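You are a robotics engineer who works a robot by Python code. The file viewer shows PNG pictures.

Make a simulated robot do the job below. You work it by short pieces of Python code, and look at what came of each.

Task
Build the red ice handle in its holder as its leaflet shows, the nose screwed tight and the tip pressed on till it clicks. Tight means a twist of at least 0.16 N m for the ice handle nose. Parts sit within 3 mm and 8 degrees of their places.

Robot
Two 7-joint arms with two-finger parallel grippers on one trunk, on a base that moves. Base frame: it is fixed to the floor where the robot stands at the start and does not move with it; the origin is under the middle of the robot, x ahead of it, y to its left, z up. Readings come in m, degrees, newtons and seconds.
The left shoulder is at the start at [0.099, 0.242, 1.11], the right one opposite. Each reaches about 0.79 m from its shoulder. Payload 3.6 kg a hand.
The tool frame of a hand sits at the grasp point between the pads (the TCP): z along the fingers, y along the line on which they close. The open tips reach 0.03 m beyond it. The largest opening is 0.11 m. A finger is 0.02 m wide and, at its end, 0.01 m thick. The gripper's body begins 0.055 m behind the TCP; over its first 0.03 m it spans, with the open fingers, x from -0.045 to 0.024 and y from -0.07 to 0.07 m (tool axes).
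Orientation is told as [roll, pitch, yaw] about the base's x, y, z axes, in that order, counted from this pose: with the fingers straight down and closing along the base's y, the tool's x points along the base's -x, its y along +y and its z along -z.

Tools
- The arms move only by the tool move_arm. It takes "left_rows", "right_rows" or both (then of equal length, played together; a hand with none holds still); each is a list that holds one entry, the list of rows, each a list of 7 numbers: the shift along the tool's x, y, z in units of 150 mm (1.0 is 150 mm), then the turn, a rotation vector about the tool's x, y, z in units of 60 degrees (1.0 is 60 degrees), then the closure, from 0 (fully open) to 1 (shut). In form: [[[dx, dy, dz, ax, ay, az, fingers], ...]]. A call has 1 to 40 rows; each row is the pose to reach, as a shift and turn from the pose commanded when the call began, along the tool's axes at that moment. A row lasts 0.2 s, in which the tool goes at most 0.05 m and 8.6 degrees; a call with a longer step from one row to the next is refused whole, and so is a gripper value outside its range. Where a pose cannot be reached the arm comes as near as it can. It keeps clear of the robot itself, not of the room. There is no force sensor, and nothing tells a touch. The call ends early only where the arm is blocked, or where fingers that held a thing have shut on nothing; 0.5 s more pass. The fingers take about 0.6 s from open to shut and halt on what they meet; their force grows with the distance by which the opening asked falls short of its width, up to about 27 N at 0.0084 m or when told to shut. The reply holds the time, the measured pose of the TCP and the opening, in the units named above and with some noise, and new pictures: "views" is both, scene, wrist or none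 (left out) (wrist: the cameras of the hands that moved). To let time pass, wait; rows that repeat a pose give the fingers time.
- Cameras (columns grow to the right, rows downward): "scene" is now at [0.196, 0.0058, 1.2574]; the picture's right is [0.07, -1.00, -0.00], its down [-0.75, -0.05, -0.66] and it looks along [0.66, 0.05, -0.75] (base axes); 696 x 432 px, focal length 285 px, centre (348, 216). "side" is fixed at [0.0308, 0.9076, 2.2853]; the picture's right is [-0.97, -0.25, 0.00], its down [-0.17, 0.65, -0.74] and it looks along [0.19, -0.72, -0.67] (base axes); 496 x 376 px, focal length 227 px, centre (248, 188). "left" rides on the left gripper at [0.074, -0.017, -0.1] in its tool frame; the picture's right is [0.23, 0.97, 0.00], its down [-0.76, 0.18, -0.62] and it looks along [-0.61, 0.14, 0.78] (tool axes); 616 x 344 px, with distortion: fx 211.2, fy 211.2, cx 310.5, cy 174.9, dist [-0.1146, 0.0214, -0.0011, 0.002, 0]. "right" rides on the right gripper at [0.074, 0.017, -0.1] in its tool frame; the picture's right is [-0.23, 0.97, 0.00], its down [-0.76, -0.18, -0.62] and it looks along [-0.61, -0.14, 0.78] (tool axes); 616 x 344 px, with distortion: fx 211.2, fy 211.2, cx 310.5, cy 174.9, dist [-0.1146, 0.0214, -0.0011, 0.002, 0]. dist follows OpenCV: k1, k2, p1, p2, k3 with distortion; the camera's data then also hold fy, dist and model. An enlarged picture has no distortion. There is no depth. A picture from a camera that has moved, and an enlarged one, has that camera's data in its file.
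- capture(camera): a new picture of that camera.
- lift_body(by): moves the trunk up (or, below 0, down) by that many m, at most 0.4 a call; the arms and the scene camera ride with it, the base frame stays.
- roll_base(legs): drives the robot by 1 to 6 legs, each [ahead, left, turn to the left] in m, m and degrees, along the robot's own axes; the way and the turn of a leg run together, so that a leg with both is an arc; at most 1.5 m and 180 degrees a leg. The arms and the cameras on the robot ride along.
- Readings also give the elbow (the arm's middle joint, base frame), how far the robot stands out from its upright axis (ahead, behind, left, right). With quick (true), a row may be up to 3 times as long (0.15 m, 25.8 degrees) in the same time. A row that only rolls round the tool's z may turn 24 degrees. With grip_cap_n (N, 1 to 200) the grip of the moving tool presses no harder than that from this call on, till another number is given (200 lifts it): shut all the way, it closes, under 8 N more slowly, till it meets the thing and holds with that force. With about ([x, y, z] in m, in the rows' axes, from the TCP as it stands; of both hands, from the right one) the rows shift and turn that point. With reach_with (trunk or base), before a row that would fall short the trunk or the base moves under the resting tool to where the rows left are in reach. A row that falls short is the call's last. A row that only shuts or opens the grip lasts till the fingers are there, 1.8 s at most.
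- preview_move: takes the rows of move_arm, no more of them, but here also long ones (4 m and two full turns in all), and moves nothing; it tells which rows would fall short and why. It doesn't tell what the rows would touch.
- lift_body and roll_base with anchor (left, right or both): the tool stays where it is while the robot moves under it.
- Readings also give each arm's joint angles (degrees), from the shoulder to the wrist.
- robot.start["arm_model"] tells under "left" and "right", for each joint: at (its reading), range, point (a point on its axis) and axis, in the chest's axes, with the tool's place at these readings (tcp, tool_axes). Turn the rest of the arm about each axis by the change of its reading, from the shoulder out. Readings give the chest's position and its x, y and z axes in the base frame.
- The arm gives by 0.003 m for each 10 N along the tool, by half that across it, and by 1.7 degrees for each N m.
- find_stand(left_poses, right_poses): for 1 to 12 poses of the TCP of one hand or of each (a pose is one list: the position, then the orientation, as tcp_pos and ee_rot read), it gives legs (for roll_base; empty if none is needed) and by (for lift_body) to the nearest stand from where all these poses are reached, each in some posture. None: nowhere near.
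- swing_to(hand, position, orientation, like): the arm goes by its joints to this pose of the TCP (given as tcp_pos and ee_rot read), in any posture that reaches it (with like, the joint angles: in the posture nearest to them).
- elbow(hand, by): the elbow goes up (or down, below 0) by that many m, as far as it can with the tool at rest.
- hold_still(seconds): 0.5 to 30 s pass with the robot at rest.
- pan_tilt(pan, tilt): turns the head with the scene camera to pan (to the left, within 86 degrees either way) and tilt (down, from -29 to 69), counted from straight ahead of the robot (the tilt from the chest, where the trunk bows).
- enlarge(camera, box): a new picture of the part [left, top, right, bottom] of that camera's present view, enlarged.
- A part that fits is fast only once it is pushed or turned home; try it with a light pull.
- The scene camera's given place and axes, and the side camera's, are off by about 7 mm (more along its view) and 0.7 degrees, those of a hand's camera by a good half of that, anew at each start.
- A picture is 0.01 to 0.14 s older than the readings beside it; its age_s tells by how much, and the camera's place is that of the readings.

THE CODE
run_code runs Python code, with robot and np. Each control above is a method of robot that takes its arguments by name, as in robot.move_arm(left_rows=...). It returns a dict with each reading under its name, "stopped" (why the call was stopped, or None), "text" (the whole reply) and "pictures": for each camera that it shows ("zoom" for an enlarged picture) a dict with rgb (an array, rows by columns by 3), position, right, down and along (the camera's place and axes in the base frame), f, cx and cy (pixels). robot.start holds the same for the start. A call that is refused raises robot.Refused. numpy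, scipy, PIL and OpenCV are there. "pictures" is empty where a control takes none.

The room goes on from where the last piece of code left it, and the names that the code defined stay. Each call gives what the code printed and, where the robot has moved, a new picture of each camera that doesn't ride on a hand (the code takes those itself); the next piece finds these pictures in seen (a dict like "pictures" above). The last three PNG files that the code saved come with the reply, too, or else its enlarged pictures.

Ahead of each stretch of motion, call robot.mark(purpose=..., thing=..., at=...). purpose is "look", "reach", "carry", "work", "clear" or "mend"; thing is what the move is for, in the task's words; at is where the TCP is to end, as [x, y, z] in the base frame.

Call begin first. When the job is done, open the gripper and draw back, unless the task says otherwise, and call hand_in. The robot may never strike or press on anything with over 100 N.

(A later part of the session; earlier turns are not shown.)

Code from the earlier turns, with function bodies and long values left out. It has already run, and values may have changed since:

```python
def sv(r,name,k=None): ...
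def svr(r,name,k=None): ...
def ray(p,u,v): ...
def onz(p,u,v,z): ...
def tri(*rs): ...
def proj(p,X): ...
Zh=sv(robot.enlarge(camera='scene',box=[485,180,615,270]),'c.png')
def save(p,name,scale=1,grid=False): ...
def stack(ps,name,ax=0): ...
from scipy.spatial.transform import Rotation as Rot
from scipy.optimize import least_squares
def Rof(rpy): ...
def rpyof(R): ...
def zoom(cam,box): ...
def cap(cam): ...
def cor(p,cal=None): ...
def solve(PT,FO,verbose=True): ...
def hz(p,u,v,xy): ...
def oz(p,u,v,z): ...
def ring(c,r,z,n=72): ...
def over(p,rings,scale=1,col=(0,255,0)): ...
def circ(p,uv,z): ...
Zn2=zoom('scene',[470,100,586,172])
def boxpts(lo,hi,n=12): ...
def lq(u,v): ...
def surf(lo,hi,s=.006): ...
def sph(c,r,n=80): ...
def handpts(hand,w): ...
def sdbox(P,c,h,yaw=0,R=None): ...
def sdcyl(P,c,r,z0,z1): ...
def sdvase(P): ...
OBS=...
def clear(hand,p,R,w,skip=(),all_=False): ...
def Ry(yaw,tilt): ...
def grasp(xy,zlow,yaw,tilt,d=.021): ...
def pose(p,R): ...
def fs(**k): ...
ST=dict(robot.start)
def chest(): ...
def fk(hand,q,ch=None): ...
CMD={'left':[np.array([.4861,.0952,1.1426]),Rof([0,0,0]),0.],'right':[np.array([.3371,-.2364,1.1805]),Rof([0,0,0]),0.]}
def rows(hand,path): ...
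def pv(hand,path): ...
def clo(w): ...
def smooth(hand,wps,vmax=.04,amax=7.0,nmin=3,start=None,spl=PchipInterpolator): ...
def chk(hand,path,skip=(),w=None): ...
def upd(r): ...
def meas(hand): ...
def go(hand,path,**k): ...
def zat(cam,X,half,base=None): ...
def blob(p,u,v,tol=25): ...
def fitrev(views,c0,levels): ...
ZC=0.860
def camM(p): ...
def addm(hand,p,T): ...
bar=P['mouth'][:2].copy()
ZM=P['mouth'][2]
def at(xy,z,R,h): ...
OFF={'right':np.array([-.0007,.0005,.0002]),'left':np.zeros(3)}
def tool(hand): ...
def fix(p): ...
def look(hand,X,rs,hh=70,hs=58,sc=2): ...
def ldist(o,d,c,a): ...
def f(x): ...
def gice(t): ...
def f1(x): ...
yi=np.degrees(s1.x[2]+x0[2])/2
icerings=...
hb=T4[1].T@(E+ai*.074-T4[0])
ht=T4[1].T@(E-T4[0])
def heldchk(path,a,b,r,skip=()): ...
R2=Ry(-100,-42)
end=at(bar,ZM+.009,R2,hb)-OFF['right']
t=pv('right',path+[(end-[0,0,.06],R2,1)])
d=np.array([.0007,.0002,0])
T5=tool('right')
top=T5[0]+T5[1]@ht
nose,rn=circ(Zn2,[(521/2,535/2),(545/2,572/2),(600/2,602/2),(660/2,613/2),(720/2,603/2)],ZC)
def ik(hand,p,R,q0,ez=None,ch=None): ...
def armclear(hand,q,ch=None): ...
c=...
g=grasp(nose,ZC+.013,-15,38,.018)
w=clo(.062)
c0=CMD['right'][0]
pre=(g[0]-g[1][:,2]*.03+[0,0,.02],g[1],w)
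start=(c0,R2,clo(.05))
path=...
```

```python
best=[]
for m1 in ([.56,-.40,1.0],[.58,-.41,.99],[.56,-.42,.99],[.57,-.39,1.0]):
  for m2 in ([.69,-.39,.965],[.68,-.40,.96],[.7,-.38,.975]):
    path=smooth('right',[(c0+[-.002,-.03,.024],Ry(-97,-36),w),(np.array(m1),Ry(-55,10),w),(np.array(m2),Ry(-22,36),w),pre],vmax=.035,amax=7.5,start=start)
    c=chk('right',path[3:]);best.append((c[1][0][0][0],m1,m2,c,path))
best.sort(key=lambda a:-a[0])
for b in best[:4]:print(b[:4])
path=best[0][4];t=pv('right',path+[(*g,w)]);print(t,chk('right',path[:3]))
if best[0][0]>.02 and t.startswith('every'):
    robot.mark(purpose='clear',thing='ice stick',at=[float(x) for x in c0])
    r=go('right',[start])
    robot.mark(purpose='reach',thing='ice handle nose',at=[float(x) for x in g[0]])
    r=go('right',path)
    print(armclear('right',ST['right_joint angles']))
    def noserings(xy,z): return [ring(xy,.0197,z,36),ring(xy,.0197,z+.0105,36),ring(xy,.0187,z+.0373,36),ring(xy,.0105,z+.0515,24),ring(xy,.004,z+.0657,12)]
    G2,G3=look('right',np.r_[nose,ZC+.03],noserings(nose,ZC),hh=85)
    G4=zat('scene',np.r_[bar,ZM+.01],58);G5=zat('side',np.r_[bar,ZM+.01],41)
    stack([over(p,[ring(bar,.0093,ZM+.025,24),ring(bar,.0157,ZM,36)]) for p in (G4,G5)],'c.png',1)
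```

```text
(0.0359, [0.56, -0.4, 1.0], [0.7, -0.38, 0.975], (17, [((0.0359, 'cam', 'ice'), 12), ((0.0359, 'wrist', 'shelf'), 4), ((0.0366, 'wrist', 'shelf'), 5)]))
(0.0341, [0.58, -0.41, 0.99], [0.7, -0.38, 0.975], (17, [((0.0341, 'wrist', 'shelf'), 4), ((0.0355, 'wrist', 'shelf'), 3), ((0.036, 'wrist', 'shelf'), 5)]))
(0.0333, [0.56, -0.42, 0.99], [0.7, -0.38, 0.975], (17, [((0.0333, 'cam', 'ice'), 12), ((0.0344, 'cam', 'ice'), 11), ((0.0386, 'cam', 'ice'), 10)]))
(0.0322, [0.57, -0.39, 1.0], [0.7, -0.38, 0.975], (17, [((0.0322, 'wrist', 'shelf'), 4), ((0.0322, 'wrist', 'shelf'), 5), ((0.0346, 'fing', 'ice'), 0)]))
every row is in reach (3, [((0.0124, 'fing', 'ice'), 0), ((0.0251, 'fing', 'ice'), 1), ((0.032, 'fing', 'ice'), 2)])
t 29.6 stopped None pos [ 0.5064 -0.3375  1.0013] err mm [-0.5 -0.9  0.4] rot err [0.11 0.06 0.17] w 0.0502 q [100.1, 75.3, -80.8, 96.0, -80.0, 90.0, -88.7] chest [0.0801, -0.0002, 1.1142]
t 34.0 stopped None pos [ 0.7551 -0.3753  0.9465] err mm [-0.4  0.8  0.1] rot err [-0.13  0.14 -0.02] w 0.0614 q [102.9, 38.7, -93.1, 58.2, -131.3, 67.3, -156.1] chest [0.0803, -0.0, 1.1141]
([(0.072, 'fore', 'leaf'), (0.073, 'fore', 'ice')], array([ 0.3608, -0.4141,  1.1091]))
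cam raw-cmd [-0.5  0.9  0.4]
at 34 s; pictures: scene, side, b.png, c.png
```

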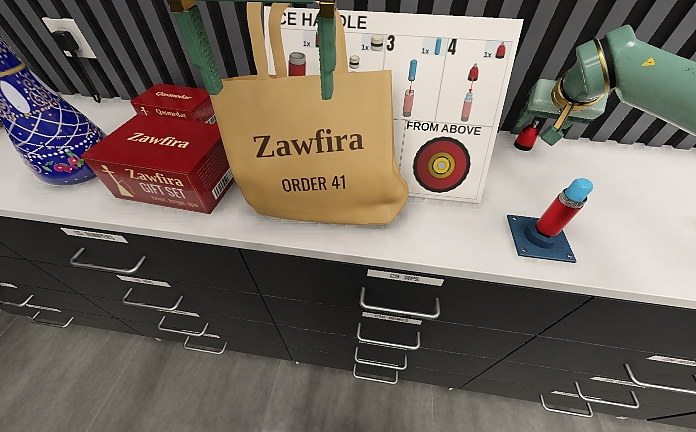

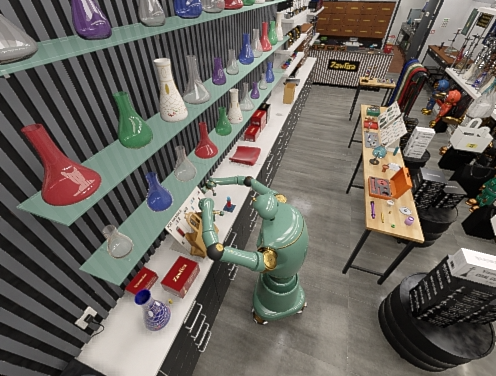

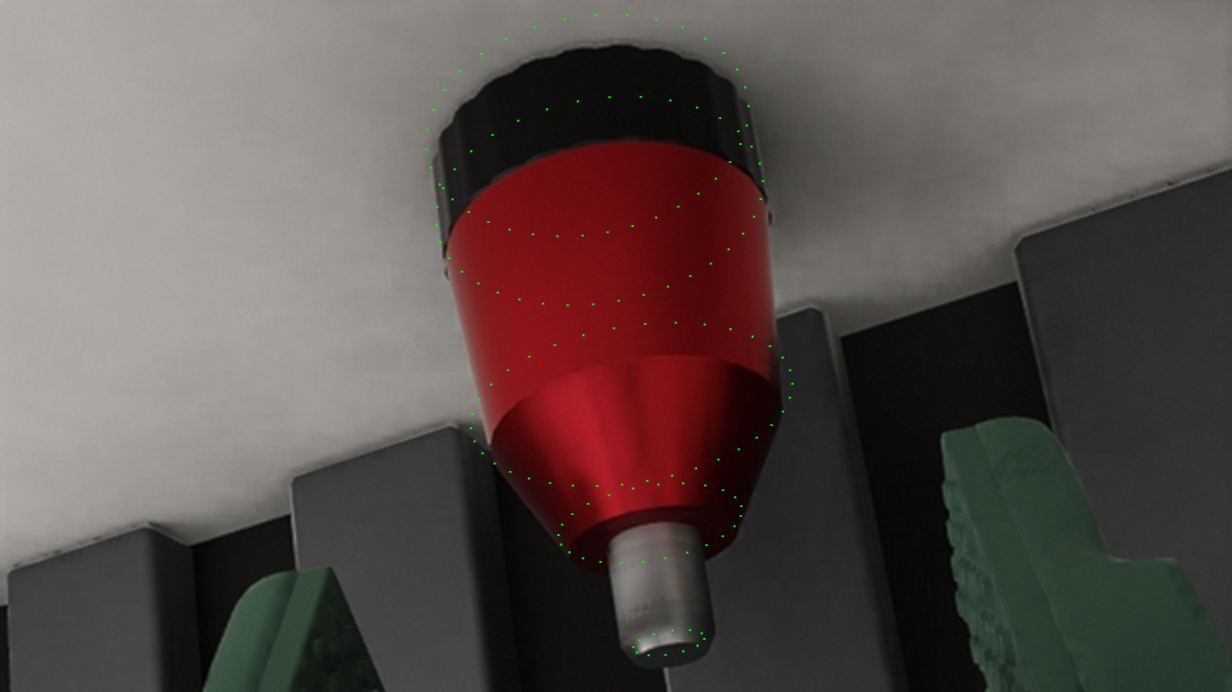

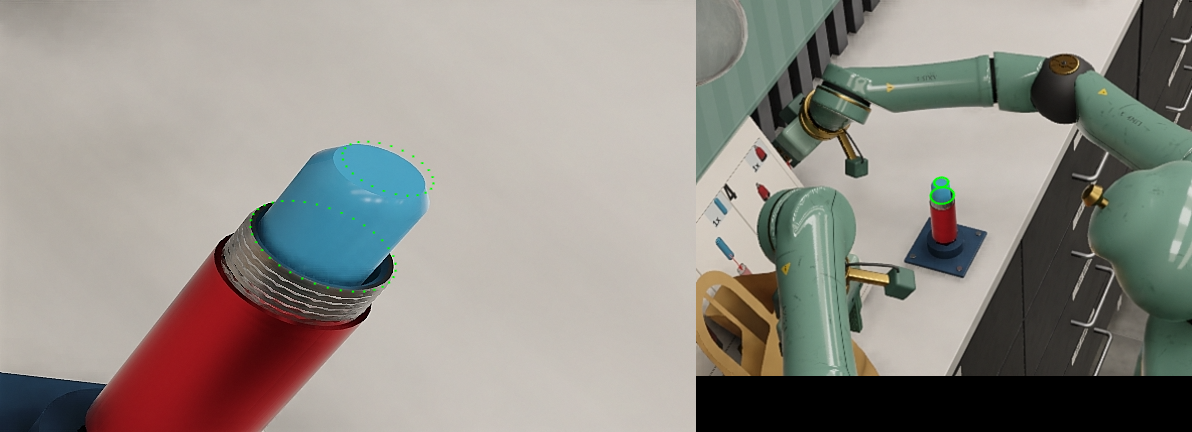

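```python
basepts=[(440,135),(457,113),(495,78),(520,62),(570,47),(620,44),(665,50),(705,66),(735,88)]
for z in(.859,.860,.861,.862): print(z,circ(G2,[(u/2,v/2) for u,v in basepts],z))
redlow=[(452,228),(480,195),(520,167),(570,147),(630,140),(690,148),(735,167),(762,195)]
cone=[(493,435),(510,408),(550,379),(600,361),(660,354),(720,360),(760,375),(779,395)]
sh=[(568,545),(580,530),(610,514),(655,505),(700,506),(730,517)]
def nfit(x):
    c=x[:2];r=[]
    def add(p,pts,rr,z,dz=0):
        for u,v in pts: r.append(np.linalg.norm(oz(p,u/2,v/2,z+dz)[:2]-c-(x[10:12] if p is Zn2 else 0))-rr)
    add(G2,basepts,x[2],x[9]);add(G2,redlow,x[3],x[9]+x[4]);add(G2,cone,x[5],x[9]+x[6]);add(G2,sh,x[7],x[9]+x[8])
    add(Zn2,[(521,535),(545,572),(600,602),(660,613),(720,603)],x[2],x[9])
    add(Zn2,[(551,485),(575,520),(630,550),(700,562),(750,552)],x[3],x[9]+x[4])
    add(Zn2,[(624,372),(650,403),(700,428),(760,439),(812,428)],x[5],x[9]+x[6])
    return np.r_[np.array(r)/.0002,x[10:12]/.004,(x[9]-ZC)/.001]
s=least_squares(nfit,[.786,-.385,.0195,.019,.012,.018,.038,.01,.052,.86,0,0],x_scale=.001);print(s.x,s.fun.round(1))
print('peg top',hz(G2,672/2,655/2,s.x[:2]),'peg r',hz(G2,612/2,580/2,s.x[:2]),hz(G2,707/2,575/2,s.x[:2]))
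```

```text
0.859 (array([ 0.7897, -0.3858]), np.float64(0.019904580831955405))
0.86 (array([ 0.7884, -0.3853]), np.float64(0.019737399361910938))
0.861 (array([ 0.7872, -0.3848]), np.float64(0.019570217891929198))
0.862 (array([ 0.7859, -0.3843]), np.float64(0.019403036421966037))
[ 0.7896 -0.3859  0.02    0.0197  0.0121  0.0175  0.0377  0.01    0.0517
  0.8593 -0.0045  0.0011] [ 0.1 -1.6 -0.2  1.9  1.6  0.5  0.1 -0.1  1.4  0.2 -1.9 -1.5 -0.4 -1.2
 -1.8 -0.2  2.2 -1.  -0.6  1.5  2.1  0.2 -1.3 -0.4  0.8  0.8  1.1  1.7
 -0.6 -2.  -1.1  0.3  0.4  0.2 -2.5 -2.2 -0.2  0.8  2.3  1.2  0.7 -0.4
 -1.9 -0.9  0.6  1.2 -1.1  0.3 -0.7]
peg top (np.float64(0.9253398427574575), np.float64(0.00015320263168593383)) peg r (np.float64(0.9151454612088518), np.float64(0.005391290934519358)) (np.float64(0.9164437047007274), np.float64(0.005636014383915977))
at 34 s; pictures: none, as the robot has not moved
```

```python
nose=np.array([.789,-.3857])
def noserings(xy,z): return [ring(xy,.02,z,36),ring(xy,.0197,z+.012,36),ring(xy,.0175,z+.0377,36),ring(xy,.01,z+.0517,24),ring(xy,.004,z+.066,12)]
Rn=Ry(-15,38);hd=np.array([np.cos(np.radians(-15)),np.sin(np.radians(-15)),0])
gp=np.r_[nose,ZC+.0025]-hd*.002-Rn@[.0095,0,.03]
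tg=(gp-OFF['right'],Rn,w)
path=smooth('right',[tg],vmax=.022);t=pv('right',path);print(t,chk('right',path,skip=[('fing','counter')]))
if t.startswith('every'):
    r=go('right',path+[(tg[0],Rn,1.0)],grip_cap_n=20)
    print(armclear('right',ST['right_joint angles']))
    H2_,H3_=look('right',np.r_[nose,ZC+.02],noserings(nose,ZC),hh=110,sc=1.5)
    T6=tool('right');hb=T6[1].T@(np.r_[nose,ZC]-T6[0]);print(hb);hb[1]=0
```

```text
every row is in reach (5, [((0.0243, 'fing', 'wall'), 4), ((0.026, 'fing', 'wall'), 3), ((0.031, 'fing', 'wall'), 2)])
t 36.2 stopped None pos [ 0.7764 -0.3832  0.8909] err mm [-0.8 -0.4 -0.9] rot err [0.05 0.19 0.  ] w 0.0404 q [96.3, 31.9, -91.0, 43.5, -127.4, 58.7, -160.2] chest [0.0803, -0.0001, 1.1141]
([(0.032, 'fore', 'ice'), (0.055, 'fore', 'barrel')], array([ 0.3776, -0.3819,  1.078 ]))
cam raw-cmd [ 0.8 -0.7 -1.3]
[0.0095 0.     0.0332]
at 36 s; pictures: scene, side, b.png, c.png
```

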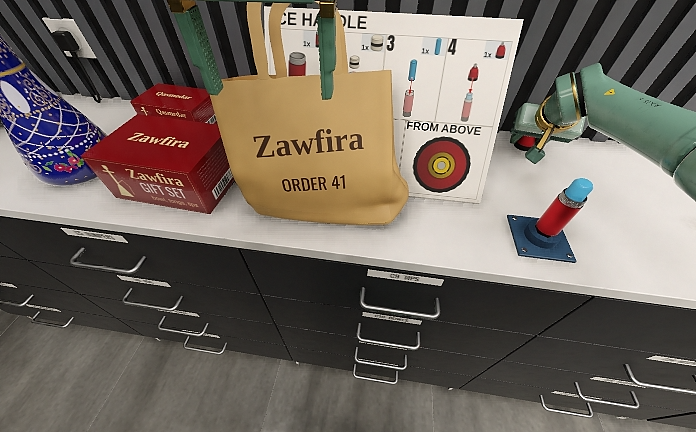

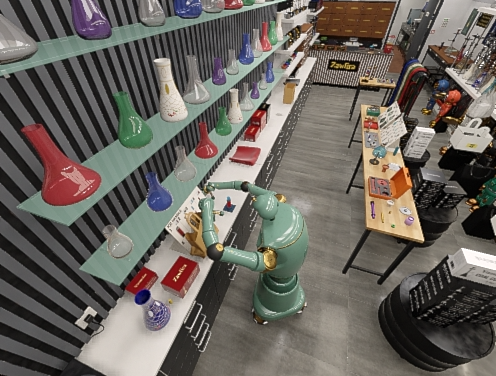

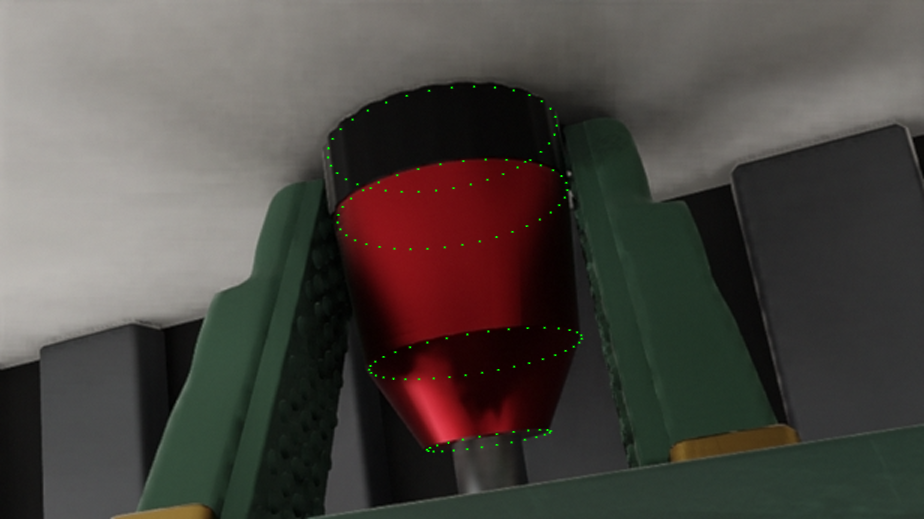

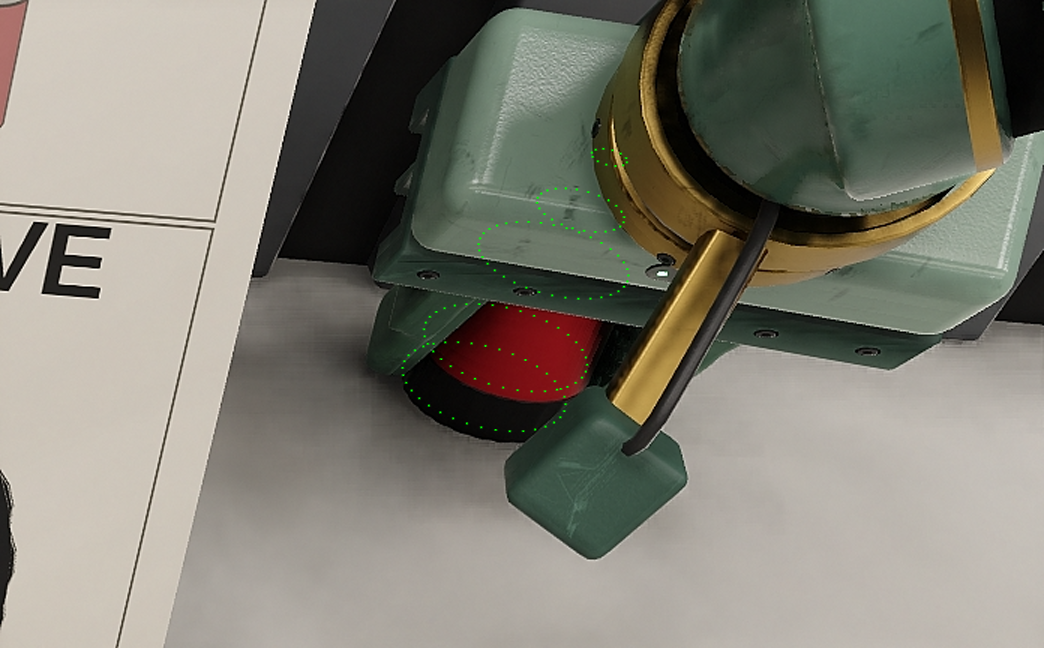

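```python
Rb=Ry(0,38);c0=CMD['right'][0];hb=hb+[.0002,0,.0002]
end=at(bar,ZM+.03,Rb,hb)-OFF['right']
path=smooth('right',[(c0+[-.025,.006,.05],Rn,1),(at([.64,-.348],.99,Ry(-8,38),hb),Ry(-8,38),1),(end+[.04,-.006,.018],Ry(-1,38),1),(end,Rb,1)],vmax=.035)
c=chk('right',path,w=.04,skip=[('fing','counter')]);t=pv('right',path+[(end-[0,0,.04],Rb,1)]);print(c,t)
print([round(float(OBS['ice'](ring(p+R@hb,.02,(p+R@hb)[2])).min()),3) for p,R,_ in path])
if c[1][0][0][0]>.008 and t.startswith('every'):
    robot.mark(purpose='carry',thing='ice handle nose',at=[float(x) for x in end-[0,0,.035]])
    r=go('right',path)
    T7=tool('right');nb=T7[0]+T7[1]@hb;print(nb)
    I2,I3=look('right',np.r_[bar,ZM+.03],noserings(nb,nb[2])+[ring(bar,.0157,ZM,36),ring(bar,.0175,ZM-.0115,36)],hh=130,hs=70)
```

```text
(13, [((0.0084, 'fing', 'ice'), 12), ((0.0108, 'fing', 'ice'), 11), ((0.0247, 'fing', 'ice'), 10)]) every row is in reach
[0.253, 0.243, 0.224, 0.2, 0.174, 0.146, 0.117, 0.087, 0.057, 0.031, 0.017, 0.006, 0.007]
t 39.3 stopped None pos [ 0.4956 -0.32    1.0284] err mm [-0.6 -0.   1.2] rot err [ 0.   0.  -0.2] w 0.0404 q [119.9, 77.1, -93.7, 132.2, -136.8, 90.2, -148.7] chest [0.0802, -0.0001, 1.1142]
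[ 0.5085 -0.3195  0.9952]
cam raw-cmd [-0.3 -0.3  1.2]
at 39 s; pictures: scene, side, b.png, c.png
```

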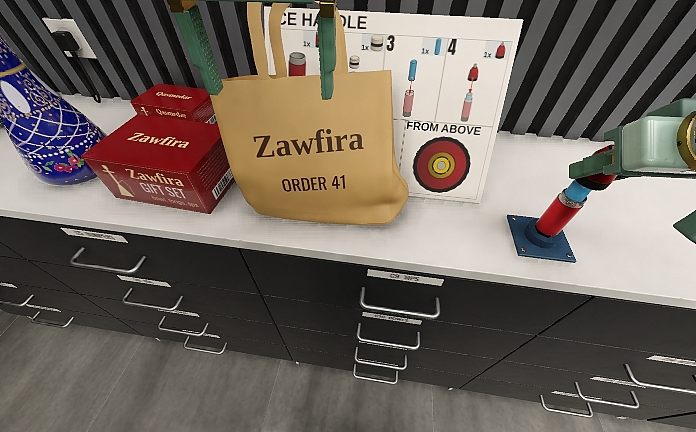

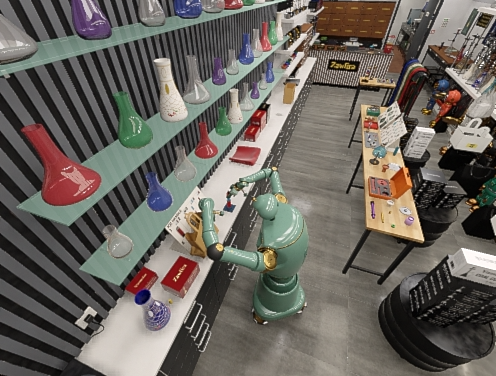

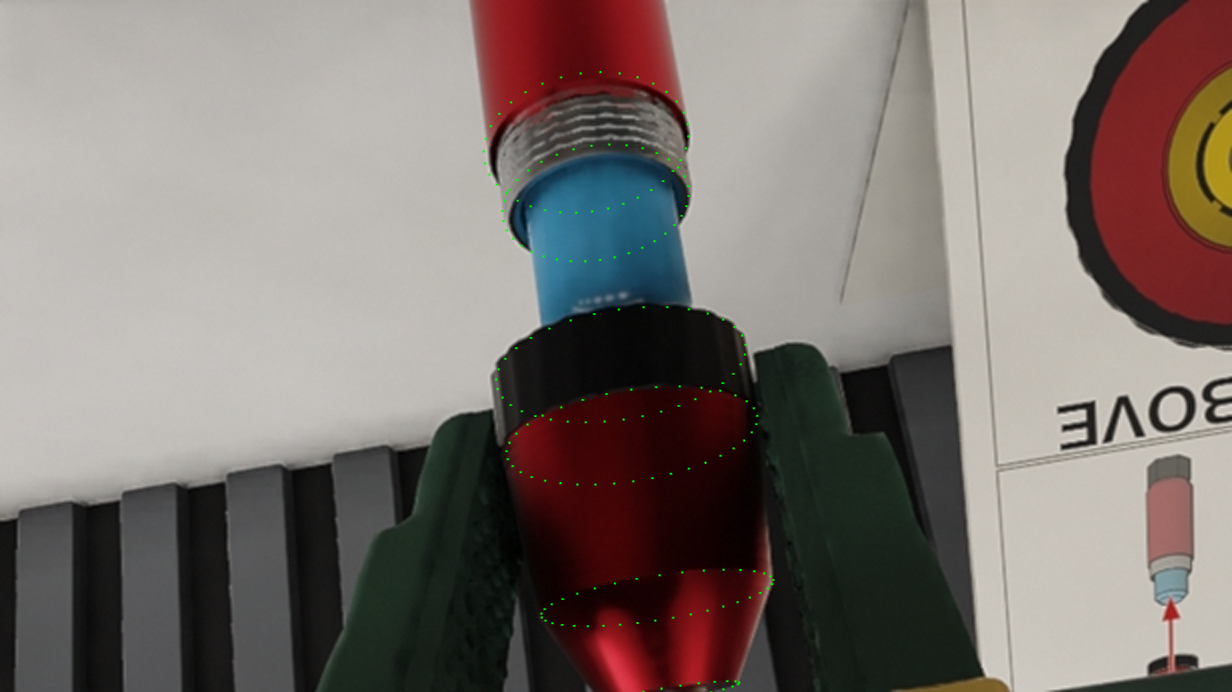

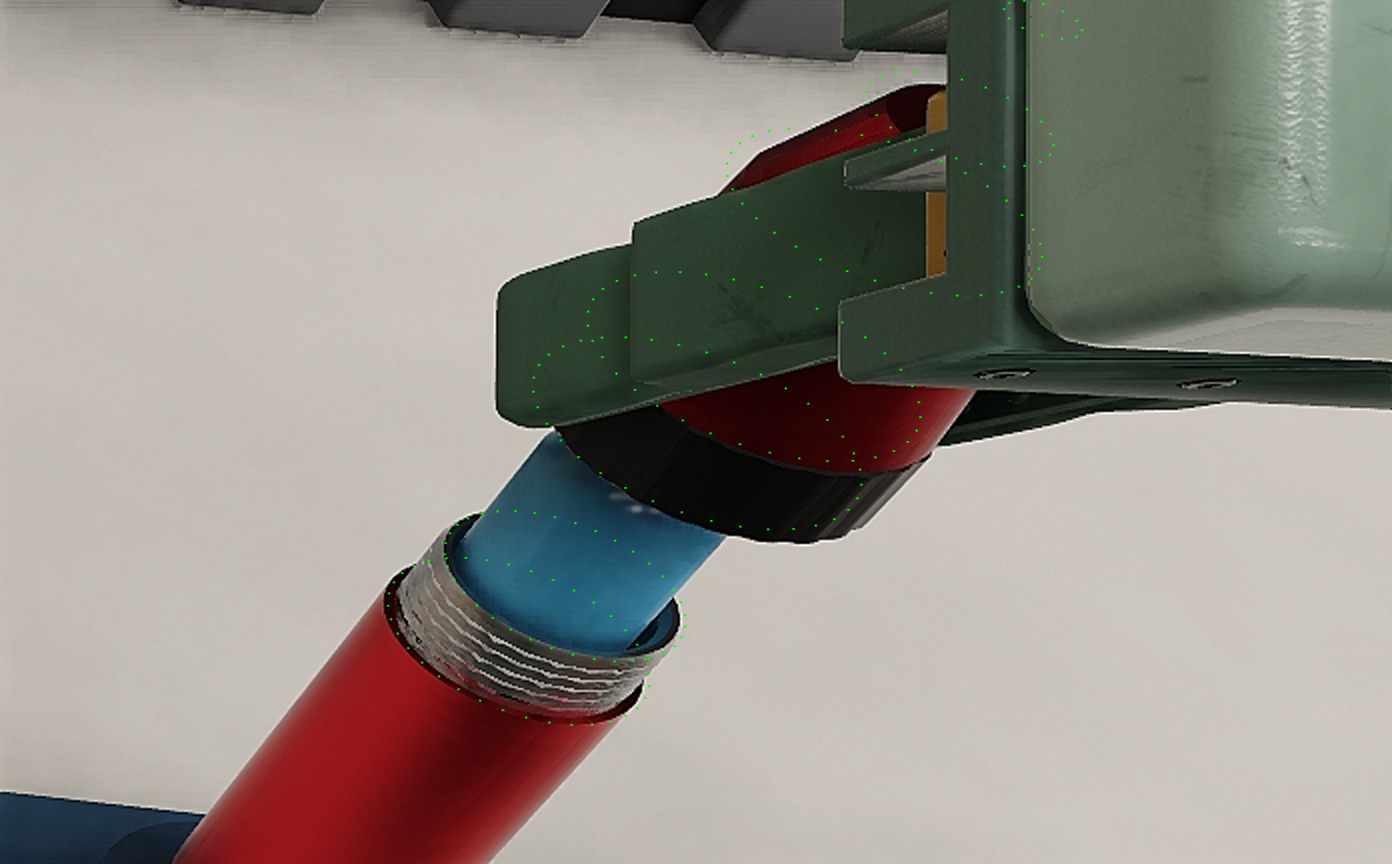

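```python
def relfit(groups,x0):
    """groups: (pic,pts,r,z,who); who 0 = barrel, 1 = part. Each camera gets its own small shift."""
    pics=[]
    for g_ in groups:
        if not any(g_[0] is p for p in pics): pics.append(g_[0])
    def f(x):
        r=[]
        for p,pts,rr,z,who in groups:
            i=[p is q for q in pics].index(True);sh=x[3+3*i:6+3*i]
            c=(x[:3] if who else np.r_[bar,ZM])+sh+[0,0,z]
            C=proj(cor(p),ring(c,rr,c[2],1440));k=((c-p['position'])@p['along'])/p['f']
            ctr=C.mean(0)
            for u,v in pts:
                q=np.array([u,v])/2-.25;d=np.linalg.norm(C-q,axis=1);j=d.argmin();t=C[(j+1)%1440]-C[j-1];n=np.array([t[1],-t[0]])/np.linalg.norm(t)
                n*=np.sign(n@(C[j]-ctr));r.append((q-C[j])@n*k/.0002)
        return np.r_[r,x[3:]/.001]
    s=least_squares(f,np.r_[x0,np.zeros(3*len(pics))],x_scale=.001,diff_step=None)
    sd=np.sqrt(np.diag(np.linalg.inv(s.jac.T@s.jac)))
    print('part-mouth mm',((s.x[:3]-np.r_[bar,ZM])*1000).round(2),'sd',(sd[:3]*1000).round(2),'shifts',(s.x[3:]*1000).round(1));print(s.fun.round(1));return s.x[:3]
x=relfit([(I2,[(497,365),(515,343),(545,326),(590,309),(640,303),(690,307),(720,316),(742,333)],.0203,0,1),
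(I2,[(508,440),(530,418),(575,398),(640,386),(700,386),(745,400)],.0198,.012,1),
(I2,[(490,155),(505,122),(540,95),(600,80),(650,88),(680,110),(689,135)],.0175,-.0115,0),
(I3,[(556,430),(580,462),(630,495),(690,524),(740,539),(800,544),(850,533)],.0203,0,1),
(I3,[(662,404),(700,430),(760,455),(840,472),(900,468),(928,455)],.0198,.012,1),
(I3,[(395,574),(384,600),(400,638),(450,682),(520,713),(590,722),(630,708),(642,688)],.0175,-.0115,0)],nb)
```

```text
part-mouth mm [-3.89 -0.3  30.87] sd [0.25 0.16 0.21] shifts [ 2.6  0.2 -0.5  0.2  0.6  0.3]
[-1.8 -0.2 -0.3  1.4  0.6 -0.6 -0.8 -0.5 -1.1  0.7  1.2  0.2 -0.2 -0.7
 -0.4 -0.6 -0.   0.4  0.5 -0.1 -1.1  0.5  2.2  0.4  1.1  1.6  0.7 -0.7
 -2.8 -1.2 -1.1 -0.5  0.   0.9 -0.4  0.2 -0.6 -0.7 -0.4  0.7  0.2 -1.6
  2.6  0.2 -0.5  0.2  0.6  0.3]
at 39 s; pictures: none, as the robot has not moved
```

```python
c0=CMD['right'][0];d=np.array([.0033,.0003,0])
path=[(c0+d*k+[0,0,-z],Rb,1) for k,z in ((.7,.004),(1,.013),(1,.023),(1,.030),(1,.034))]
r=go('right',path)
T7=tool('right');nb=T7[0]+T7[1]@hb;print(nb,nb[2]-ZM)
I4,I5=look('right',np.r_[bar,ZM+.015],noserings(nb,nb[2])+[ring(bar,.0175,ZM-.0115,36)],hh=120,hs=58)
```

```text
t 40.6 stopped None pos [ 0.4986 -0.3205  0.9941] err mm [-0.9 -0.8  0.9] rot err [ 0.   0.  -0.1] w 0.0404 q [115.0, 77.4, -95.7, 132.8, -140.9, 85.4, -144.7] chest [0.0801, -0.0002, 1.1142]
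[ 0.5118 -0.3192  0.9612] -0.0039999999999998925
cam raw-cmd [-1.4 -1.   1.1]
at 41 s; pictures: scene, side, b.png, c.png
```

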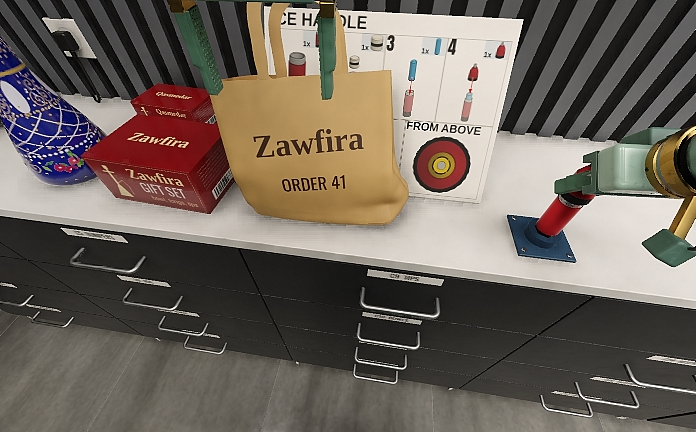

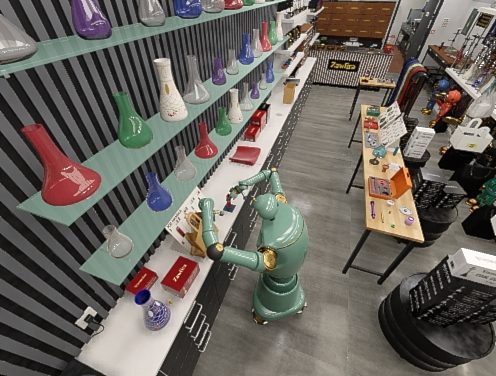

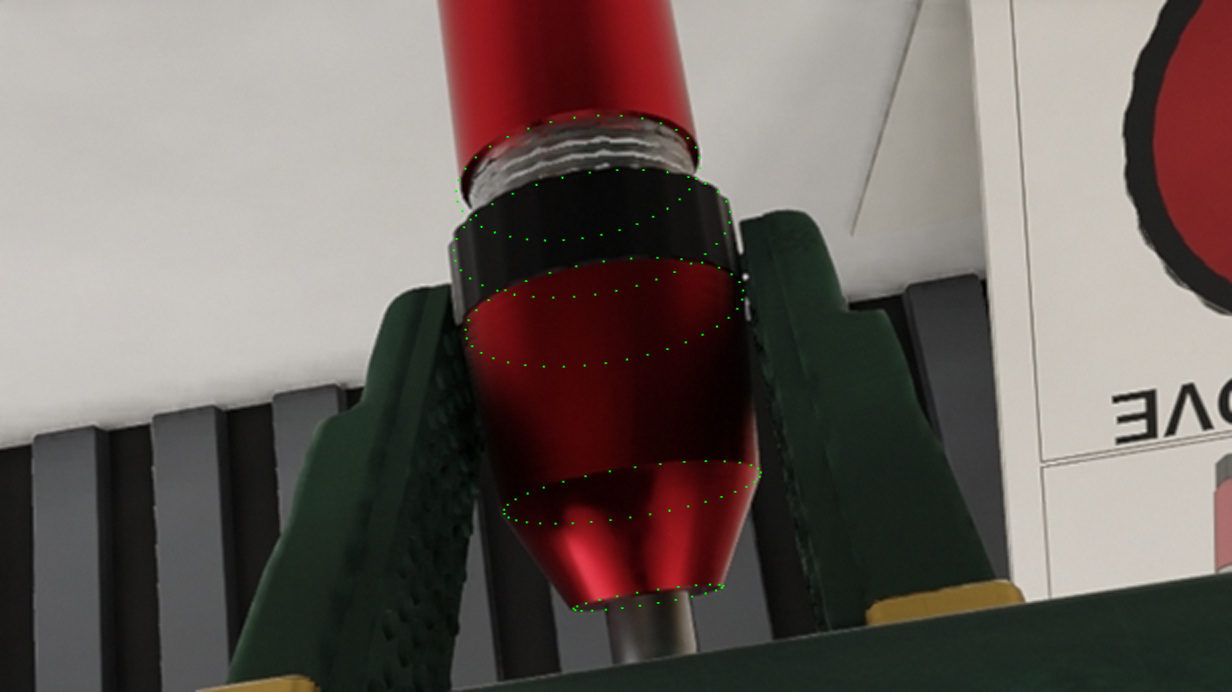

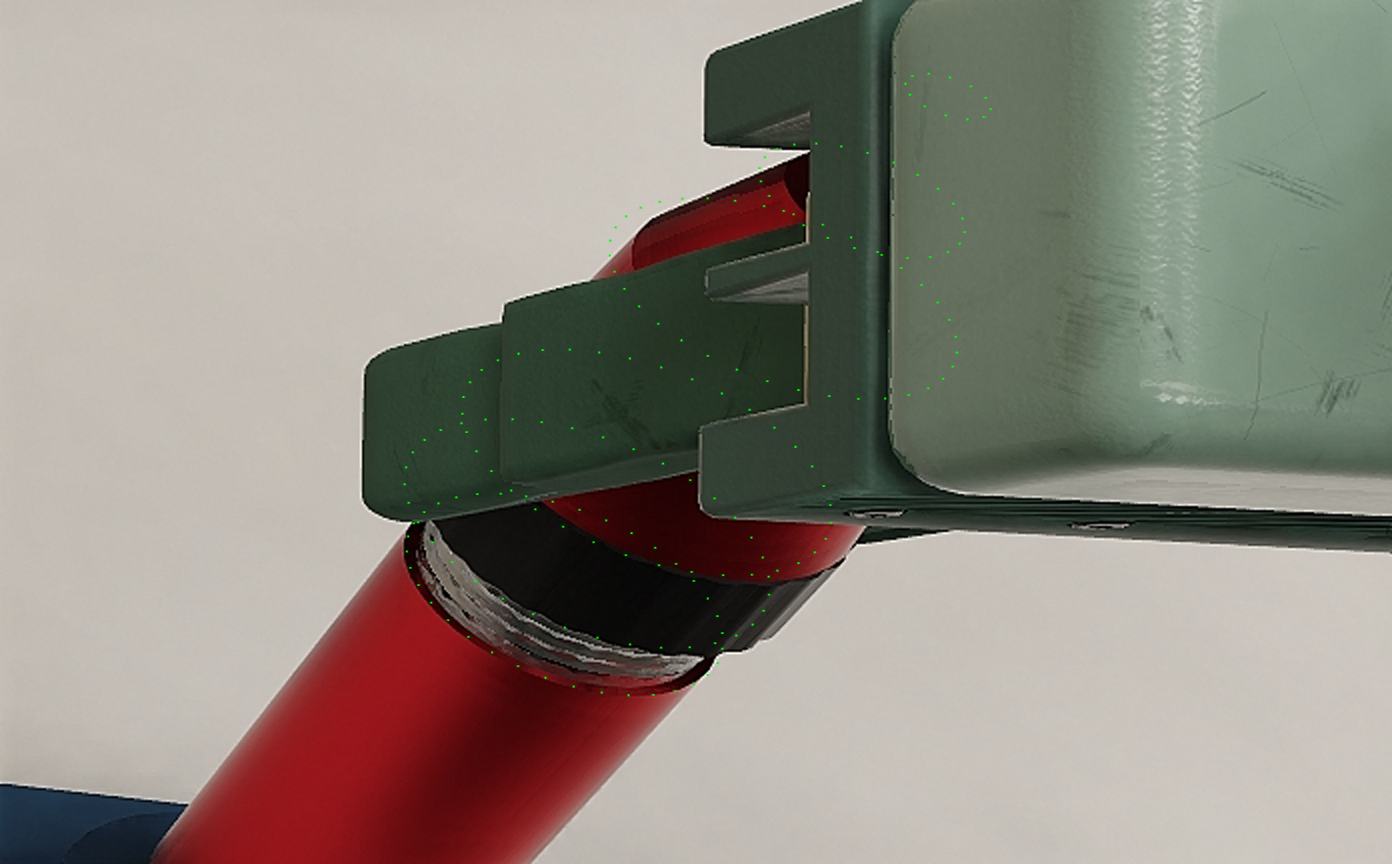

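```python
c0=CMD['right'][0];w=clo(.062)
Rv=Ry(-3,0);tipv=np.array([0,0,.03])
t0=c0+Rb@tipv;t1=np.r_[bar+[.0005,0],ZM-.005]-OFF['right']
ks=[.06,.2,.39,.58,.77,.92,1]
path=[((t0+(t1-t0)*k)-Ry(-3*k,38*(1-k))@tipv,Ry(-3*k,38*(1-k)),w) for k in ks]
t=pv('right',path);print(t,chk('right',path,skip=['ice','barrel']))
if t.startswith('every'):
    robot.mark(purpose='reach',thing='ice handle nose',at=[float(x) for x in path[-1][0]])
    r=go('right',[(c0,Rb,w)]+path)
    J2,J3=look('right',np.r_[bar,ZM+.015],noserings(bar,ZM-.003)+[ring(bar,.0175,ZM-.0115,36)],hh=120,hs=70)
```

```text
every row is in reach (7, [((0.0721, 'wrist', 'shelf'), 6), ((0.0786, 'wrist', 'shelf'), 5), ((0.095, 'wrist', 'shelf'), 4)])
t 42.9 stopped None pos [ 0.5091 -0.3197  0.9914] err mm [-0.6  0.3  1.4] rot err [-0.1   0.01 -0.1 ] w 0.0623 q [121.9, 58.5, -102.3, 102.1, -116.3, 112.3, -171.0] chest [0.0791, 0.0006, 1.115]
cam raw-cmd [-0.3 -0.3  0.2]
at 43 s; pictures: scene, side, b.png, c.png
```

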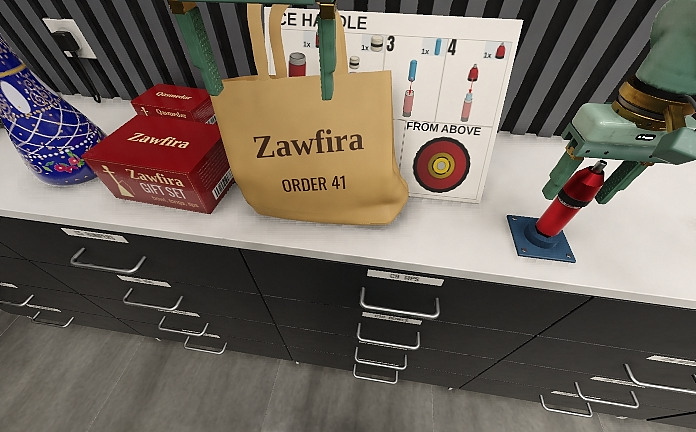

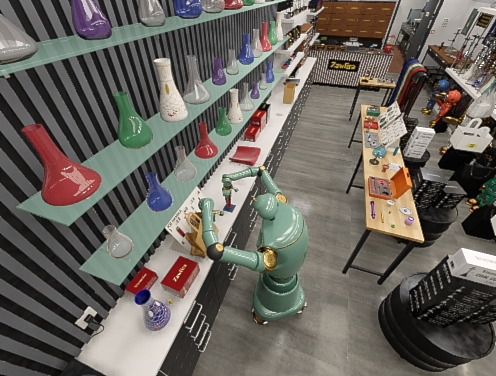

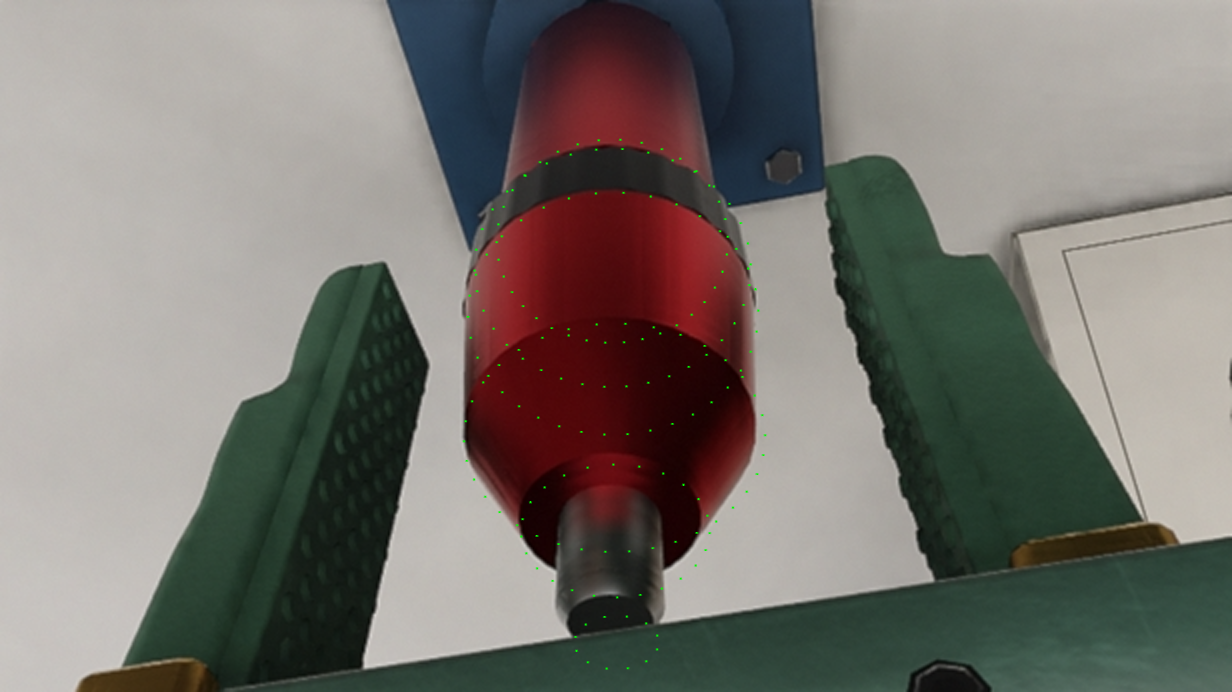

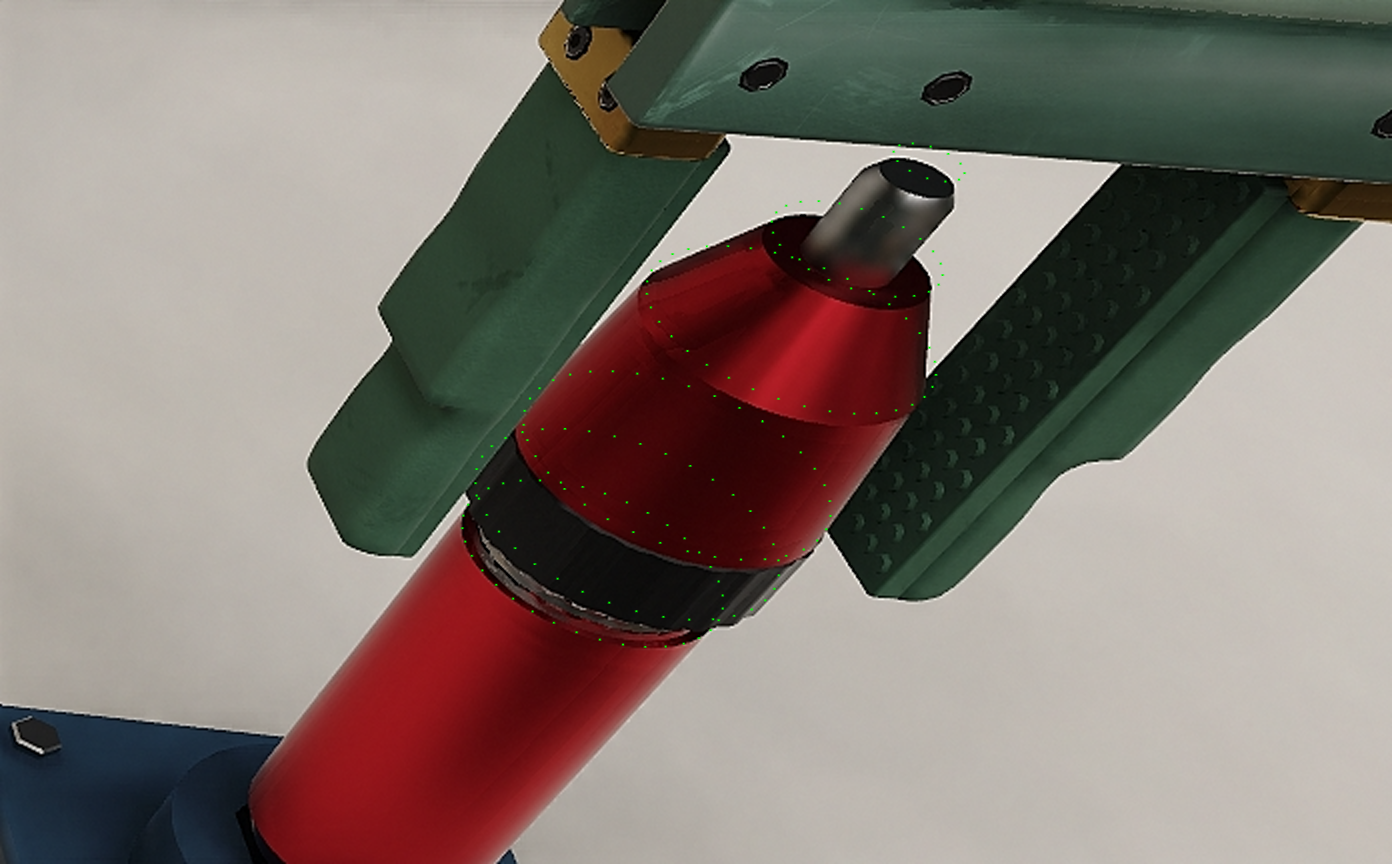

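```python
def ringres(p,pts,c,rr,sc=2):
    C=proj(cor(p),ring(c,rr,c[2],1440));k=((c-p['position'])@p['along'])/p['f'];ctr=C.mean(0);r=[]
    for u,v in pts:
        q=(np.array([u,v])+.5)/sc-.5;j=np.linalg.norm(C-q,axis=1).argmin();t=C[(j+1)%1440]-C[j-1];n=np.array([t[1],-t[0]])/np.linalg.norm(t)
        n*=np.sign(n@(C[j]-ctr));r.append((q-C[j])@n*k/.0002)
    return r
def ptres(p,uv,X,sc=2):
    k=((X-p['position'])@p['along'])/p['f'];return list((proj(cor(p),X)[0]-((np.array(uv)+.5)/sc-.5))*k/.0002)
T8=tool('right')
def f(x):
    c=x[:3];hs=x[3:6];cs=x[6:9];r=[]
    hw=.0623/2+x[9]
    for uv,sx,sy in [((412,555),1,1),((871,595),1,-1),((828,532),-1,-1)]: r+=ptres(J3,uv,T8[0]+hs+T8[1]@[sx*.0095,sy*hw,.03])
    for uv,sx,sy in [((826,166),1,1),((385,262),1,-1),((428,362),-1,-1)]: r+=ptres(J2,uv,T8[0]+cs+T8[1]@[sx*.0095,sy*hw,.03])
    r+=ringres(J3,[(515,432),(527,470),(570,515),(640,553),(730,571),(790,562)],c+[0,0,.012],x[10])
    r+=ringres(J3,[(640,295),(655,337),(700,380),(770,413),(850,426),(905,414)],c+[0,0,x[12]],x[11])
    r+=ringres(J3,[(762,240),(790,215),(785,275),(840,302),(890,309),(930,288)],c+[0,0,x[14]],x[13])
    r+=ringres(J2,[(470,277),(500,228),(550,198),(610,190),(670,201),(720,235),(750,285)],c-hs+cs+[0,0,.012],x[10])
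    r+=ringres(J2,[(466,420),(490,365),(545,328),(610,317),(680,331),(735,372),(755,420)],c-hs+cs+[0,0,x[12]],x[11])
    r+=ringres(J2,[(520,515),(540,477),(610,453),(680,476),(700,520),(680,560),(540,557)],c-hs+cs+[0,0,x[14]],x[13])
    return np.r_[r,hs/.002,cs/.001]
s=least_squares(f,np.r_[bar,ZM-.005,np.zeros(7),.0198,.0175,.0377,.01,.0517],x_scale=.001)
print(s.x,s.fun.round(1));print('hand - nose',(T8[0]+s.x[3:6]-s.x[:3])*1000)
print('peg top z',hz(J3,916/2,178/2,s.x[:2]))
```

```text
[ 0.5107 -0.3221  0.9577  0.0007 -0.0019 -0.0023  0.0006 -0.0004 -0.0024
  0.0016  0.0201  0.0175  0.0379  0.01    0.0519] [ -0.8   5.8   4.5   4.3  -6.7 -16.2  -0.6  -1.5  -2.2  -1.9  -1.9  -1.5
  -0.7   0.1   1.    0.8  -1.4  -2.6  -0.4  -1.4   0.4   0.5  -0.6  -1.3
   0.5   1.2   0.8  -0.2  -1.3  -1.1   1.    2.1   1.5  -0.4  -0.3  -1.1
   0.2  -0.2   0.9   1.2   0.7   0.4   0.1   0.1   0.2   0.3   0.1   0.1
  -0.5   0.6  -0.3   0.4  -1.   -1.2   0.6  -0.4  -2.4]
hand - nose [-1.0241  0.6848 30.1616]
peg top z (np.float64(1.0237967290399559), np.float64(0.00010795257401653295))
at 43 s; pictures: none, as the robot has not moved
```

```python
f0=f
def f(x):
    r=f0(x);r[4:6]=0;return r
s=least_squares(f,s.x,x_scale=.001)
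print(s.x,s.fun.round(1));print('hand - nose',(T8[0]+s.x[3:6]-s.x[:3])*1000)
print('peg top z',hz(J3,916/2,178/2,bar))
print(pv('right',[(CMD['right'][0],Ry(-3-a,0),0) for a in range(10,180,10)]))
print(robot.preview_move(right_rows=[[[0,0,0,0,0,a/60,1] for a in range(20,341,20)]])['text'])
print([clear('right',CMD['right'][0],Ry(-a,0),.04,skip=['ice','barrel'])[0] for a in range(0,360,60)])
```

```text
[ 0.5095 -0.3206  0.9587  0.     -0.0002 -0.0004 -0.      0.0001 -0.0003
  0.001   0.0197  0.0173  0.0379  0.0099  0.052 ] [-0.1  1.4  0.5 -0.5  0.   0.   0.1  0.2 -0.1 -0.4  0.6  1.  -0.5  0.
  0.9  1.  -0.6 -0.5 -0.5 -1.5  0.5  0.8  0.2  0.5 -0.1  0.8  0.8  0.2
 -0.6  0.2  0.9  1.2  0.4 -1.5 -1.  -1.   1.2 -0.7  0.1  0.4  0.  -0.
  0.1  0.6 -0.5 -0.2  0.   0.2 -0.3  0.6 -0.9  0.  -0.1 -0.2 -0.   0.1
 -0.3]
hand - nose [-0.4585  0.9499 31.0529]
peg top z (np.float64(1.0255695793067483), np.float64(0.00017997267247526734))
every row is in reach
every row is in reach
[(0.0726, 'wrist', 'shelf'), (0.0712, 'wrist', 'shelf'), (0.0711, 'wrist', 'shelf'), (0.0714, 'wrist', 'shelf'), (0.0705, 'wrist', 'shelf'), (0.0712, 'wrist', 'shelf')]
at 43 s; pictures: scene, side
```

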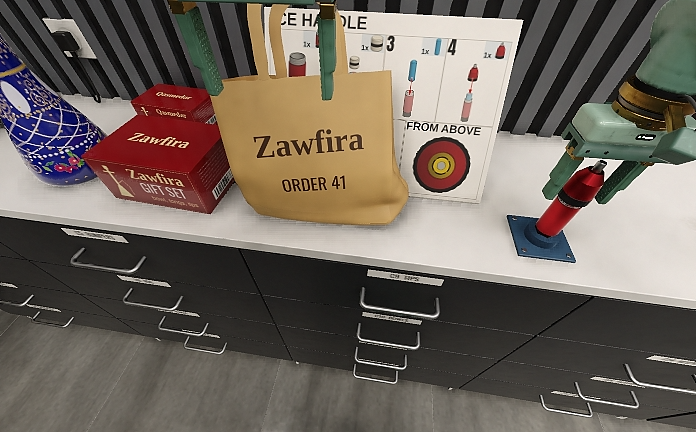

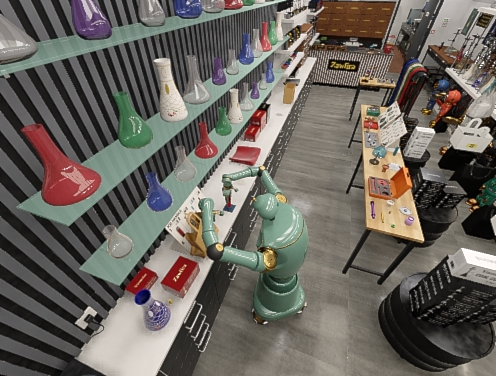

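```python
def twist(hand,ang,dz,g,pre=None,step=22,**k):
    p0,Rc,_=CMD[hand];n=2
    while True:
        v=np.minimum(1,np.minimum(np.arange(n)+.7,np.arange(n)[::-1]+.5)/2.0)
        if v.sum()*step>=abs(ang):break
        n+=1
    u=np.cumsum(v)/v.sum();sh=np.zeros(3);rw=[]
    for d,gg in (pre or []):
        sh=Rc.T@np.array(d,float);rw.append([*(sh/.15),0,0,0,gg])
    for a in u: rw.append([*((sh+[0,0,dz*a])/.15),0,0,ang*a/60,g])
    r=robot.move_arm(**{hand+'_rows':[[[float(x) for x in q] for q in rw]]},**k);upd(r)
    CMD[hand]=[p0+Rc@(sh+[0,0,dz]),Rc@Rot.from_euler('z',ang,degrees=True).as_matrix(),g];p,R=meas(hand)
    print('t',r['time_s'],'stopped',r['stopped'],'pos',p,'err mm',((p-CMD[hand][0])*1000).round(1),'rot err',np.degrees(Rot.from_matrix(R@CMD[hand][1].T).as_rotvec()).round(2),'w',r[hand+'_gripper_width'],'q',r[hand+'_joint angles'])
    if r['stopped']: print(r['text'])
    return r
d=[.0004,-.0006,0]
robot.mark(purpose='work',thing='ice handle nose',at=[float(x) for x in CMD['right'][0]+d-np.array([0,0,.003])])
r=twist('right',325,.003,1.0,pre=[(d,clo(.052)),(d,1.0)],grip_cap_n=10)
K2,K3=look('right',np.r_[bar,ZM+.015],noserings(bar,ZM-.0057)+[ring(bar,.0175,ZM-.0115,36)],hh=120,hs=70)
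```

```text
t 48.4 stopped None pos [ 0.5091 -0.3197  0.9886] err mm [-1.   0.9  1.6] rot err [-0.03 -0.14 -0.1 ] w 0.0405 q [93.6, 57.1, -65.4, 102.0, -143.4, 137.3, 139.7]
cam raw-cmd [-0.9  0.6  0.2]
at 48 s; pictures: scene, side, b.png, c.png
```

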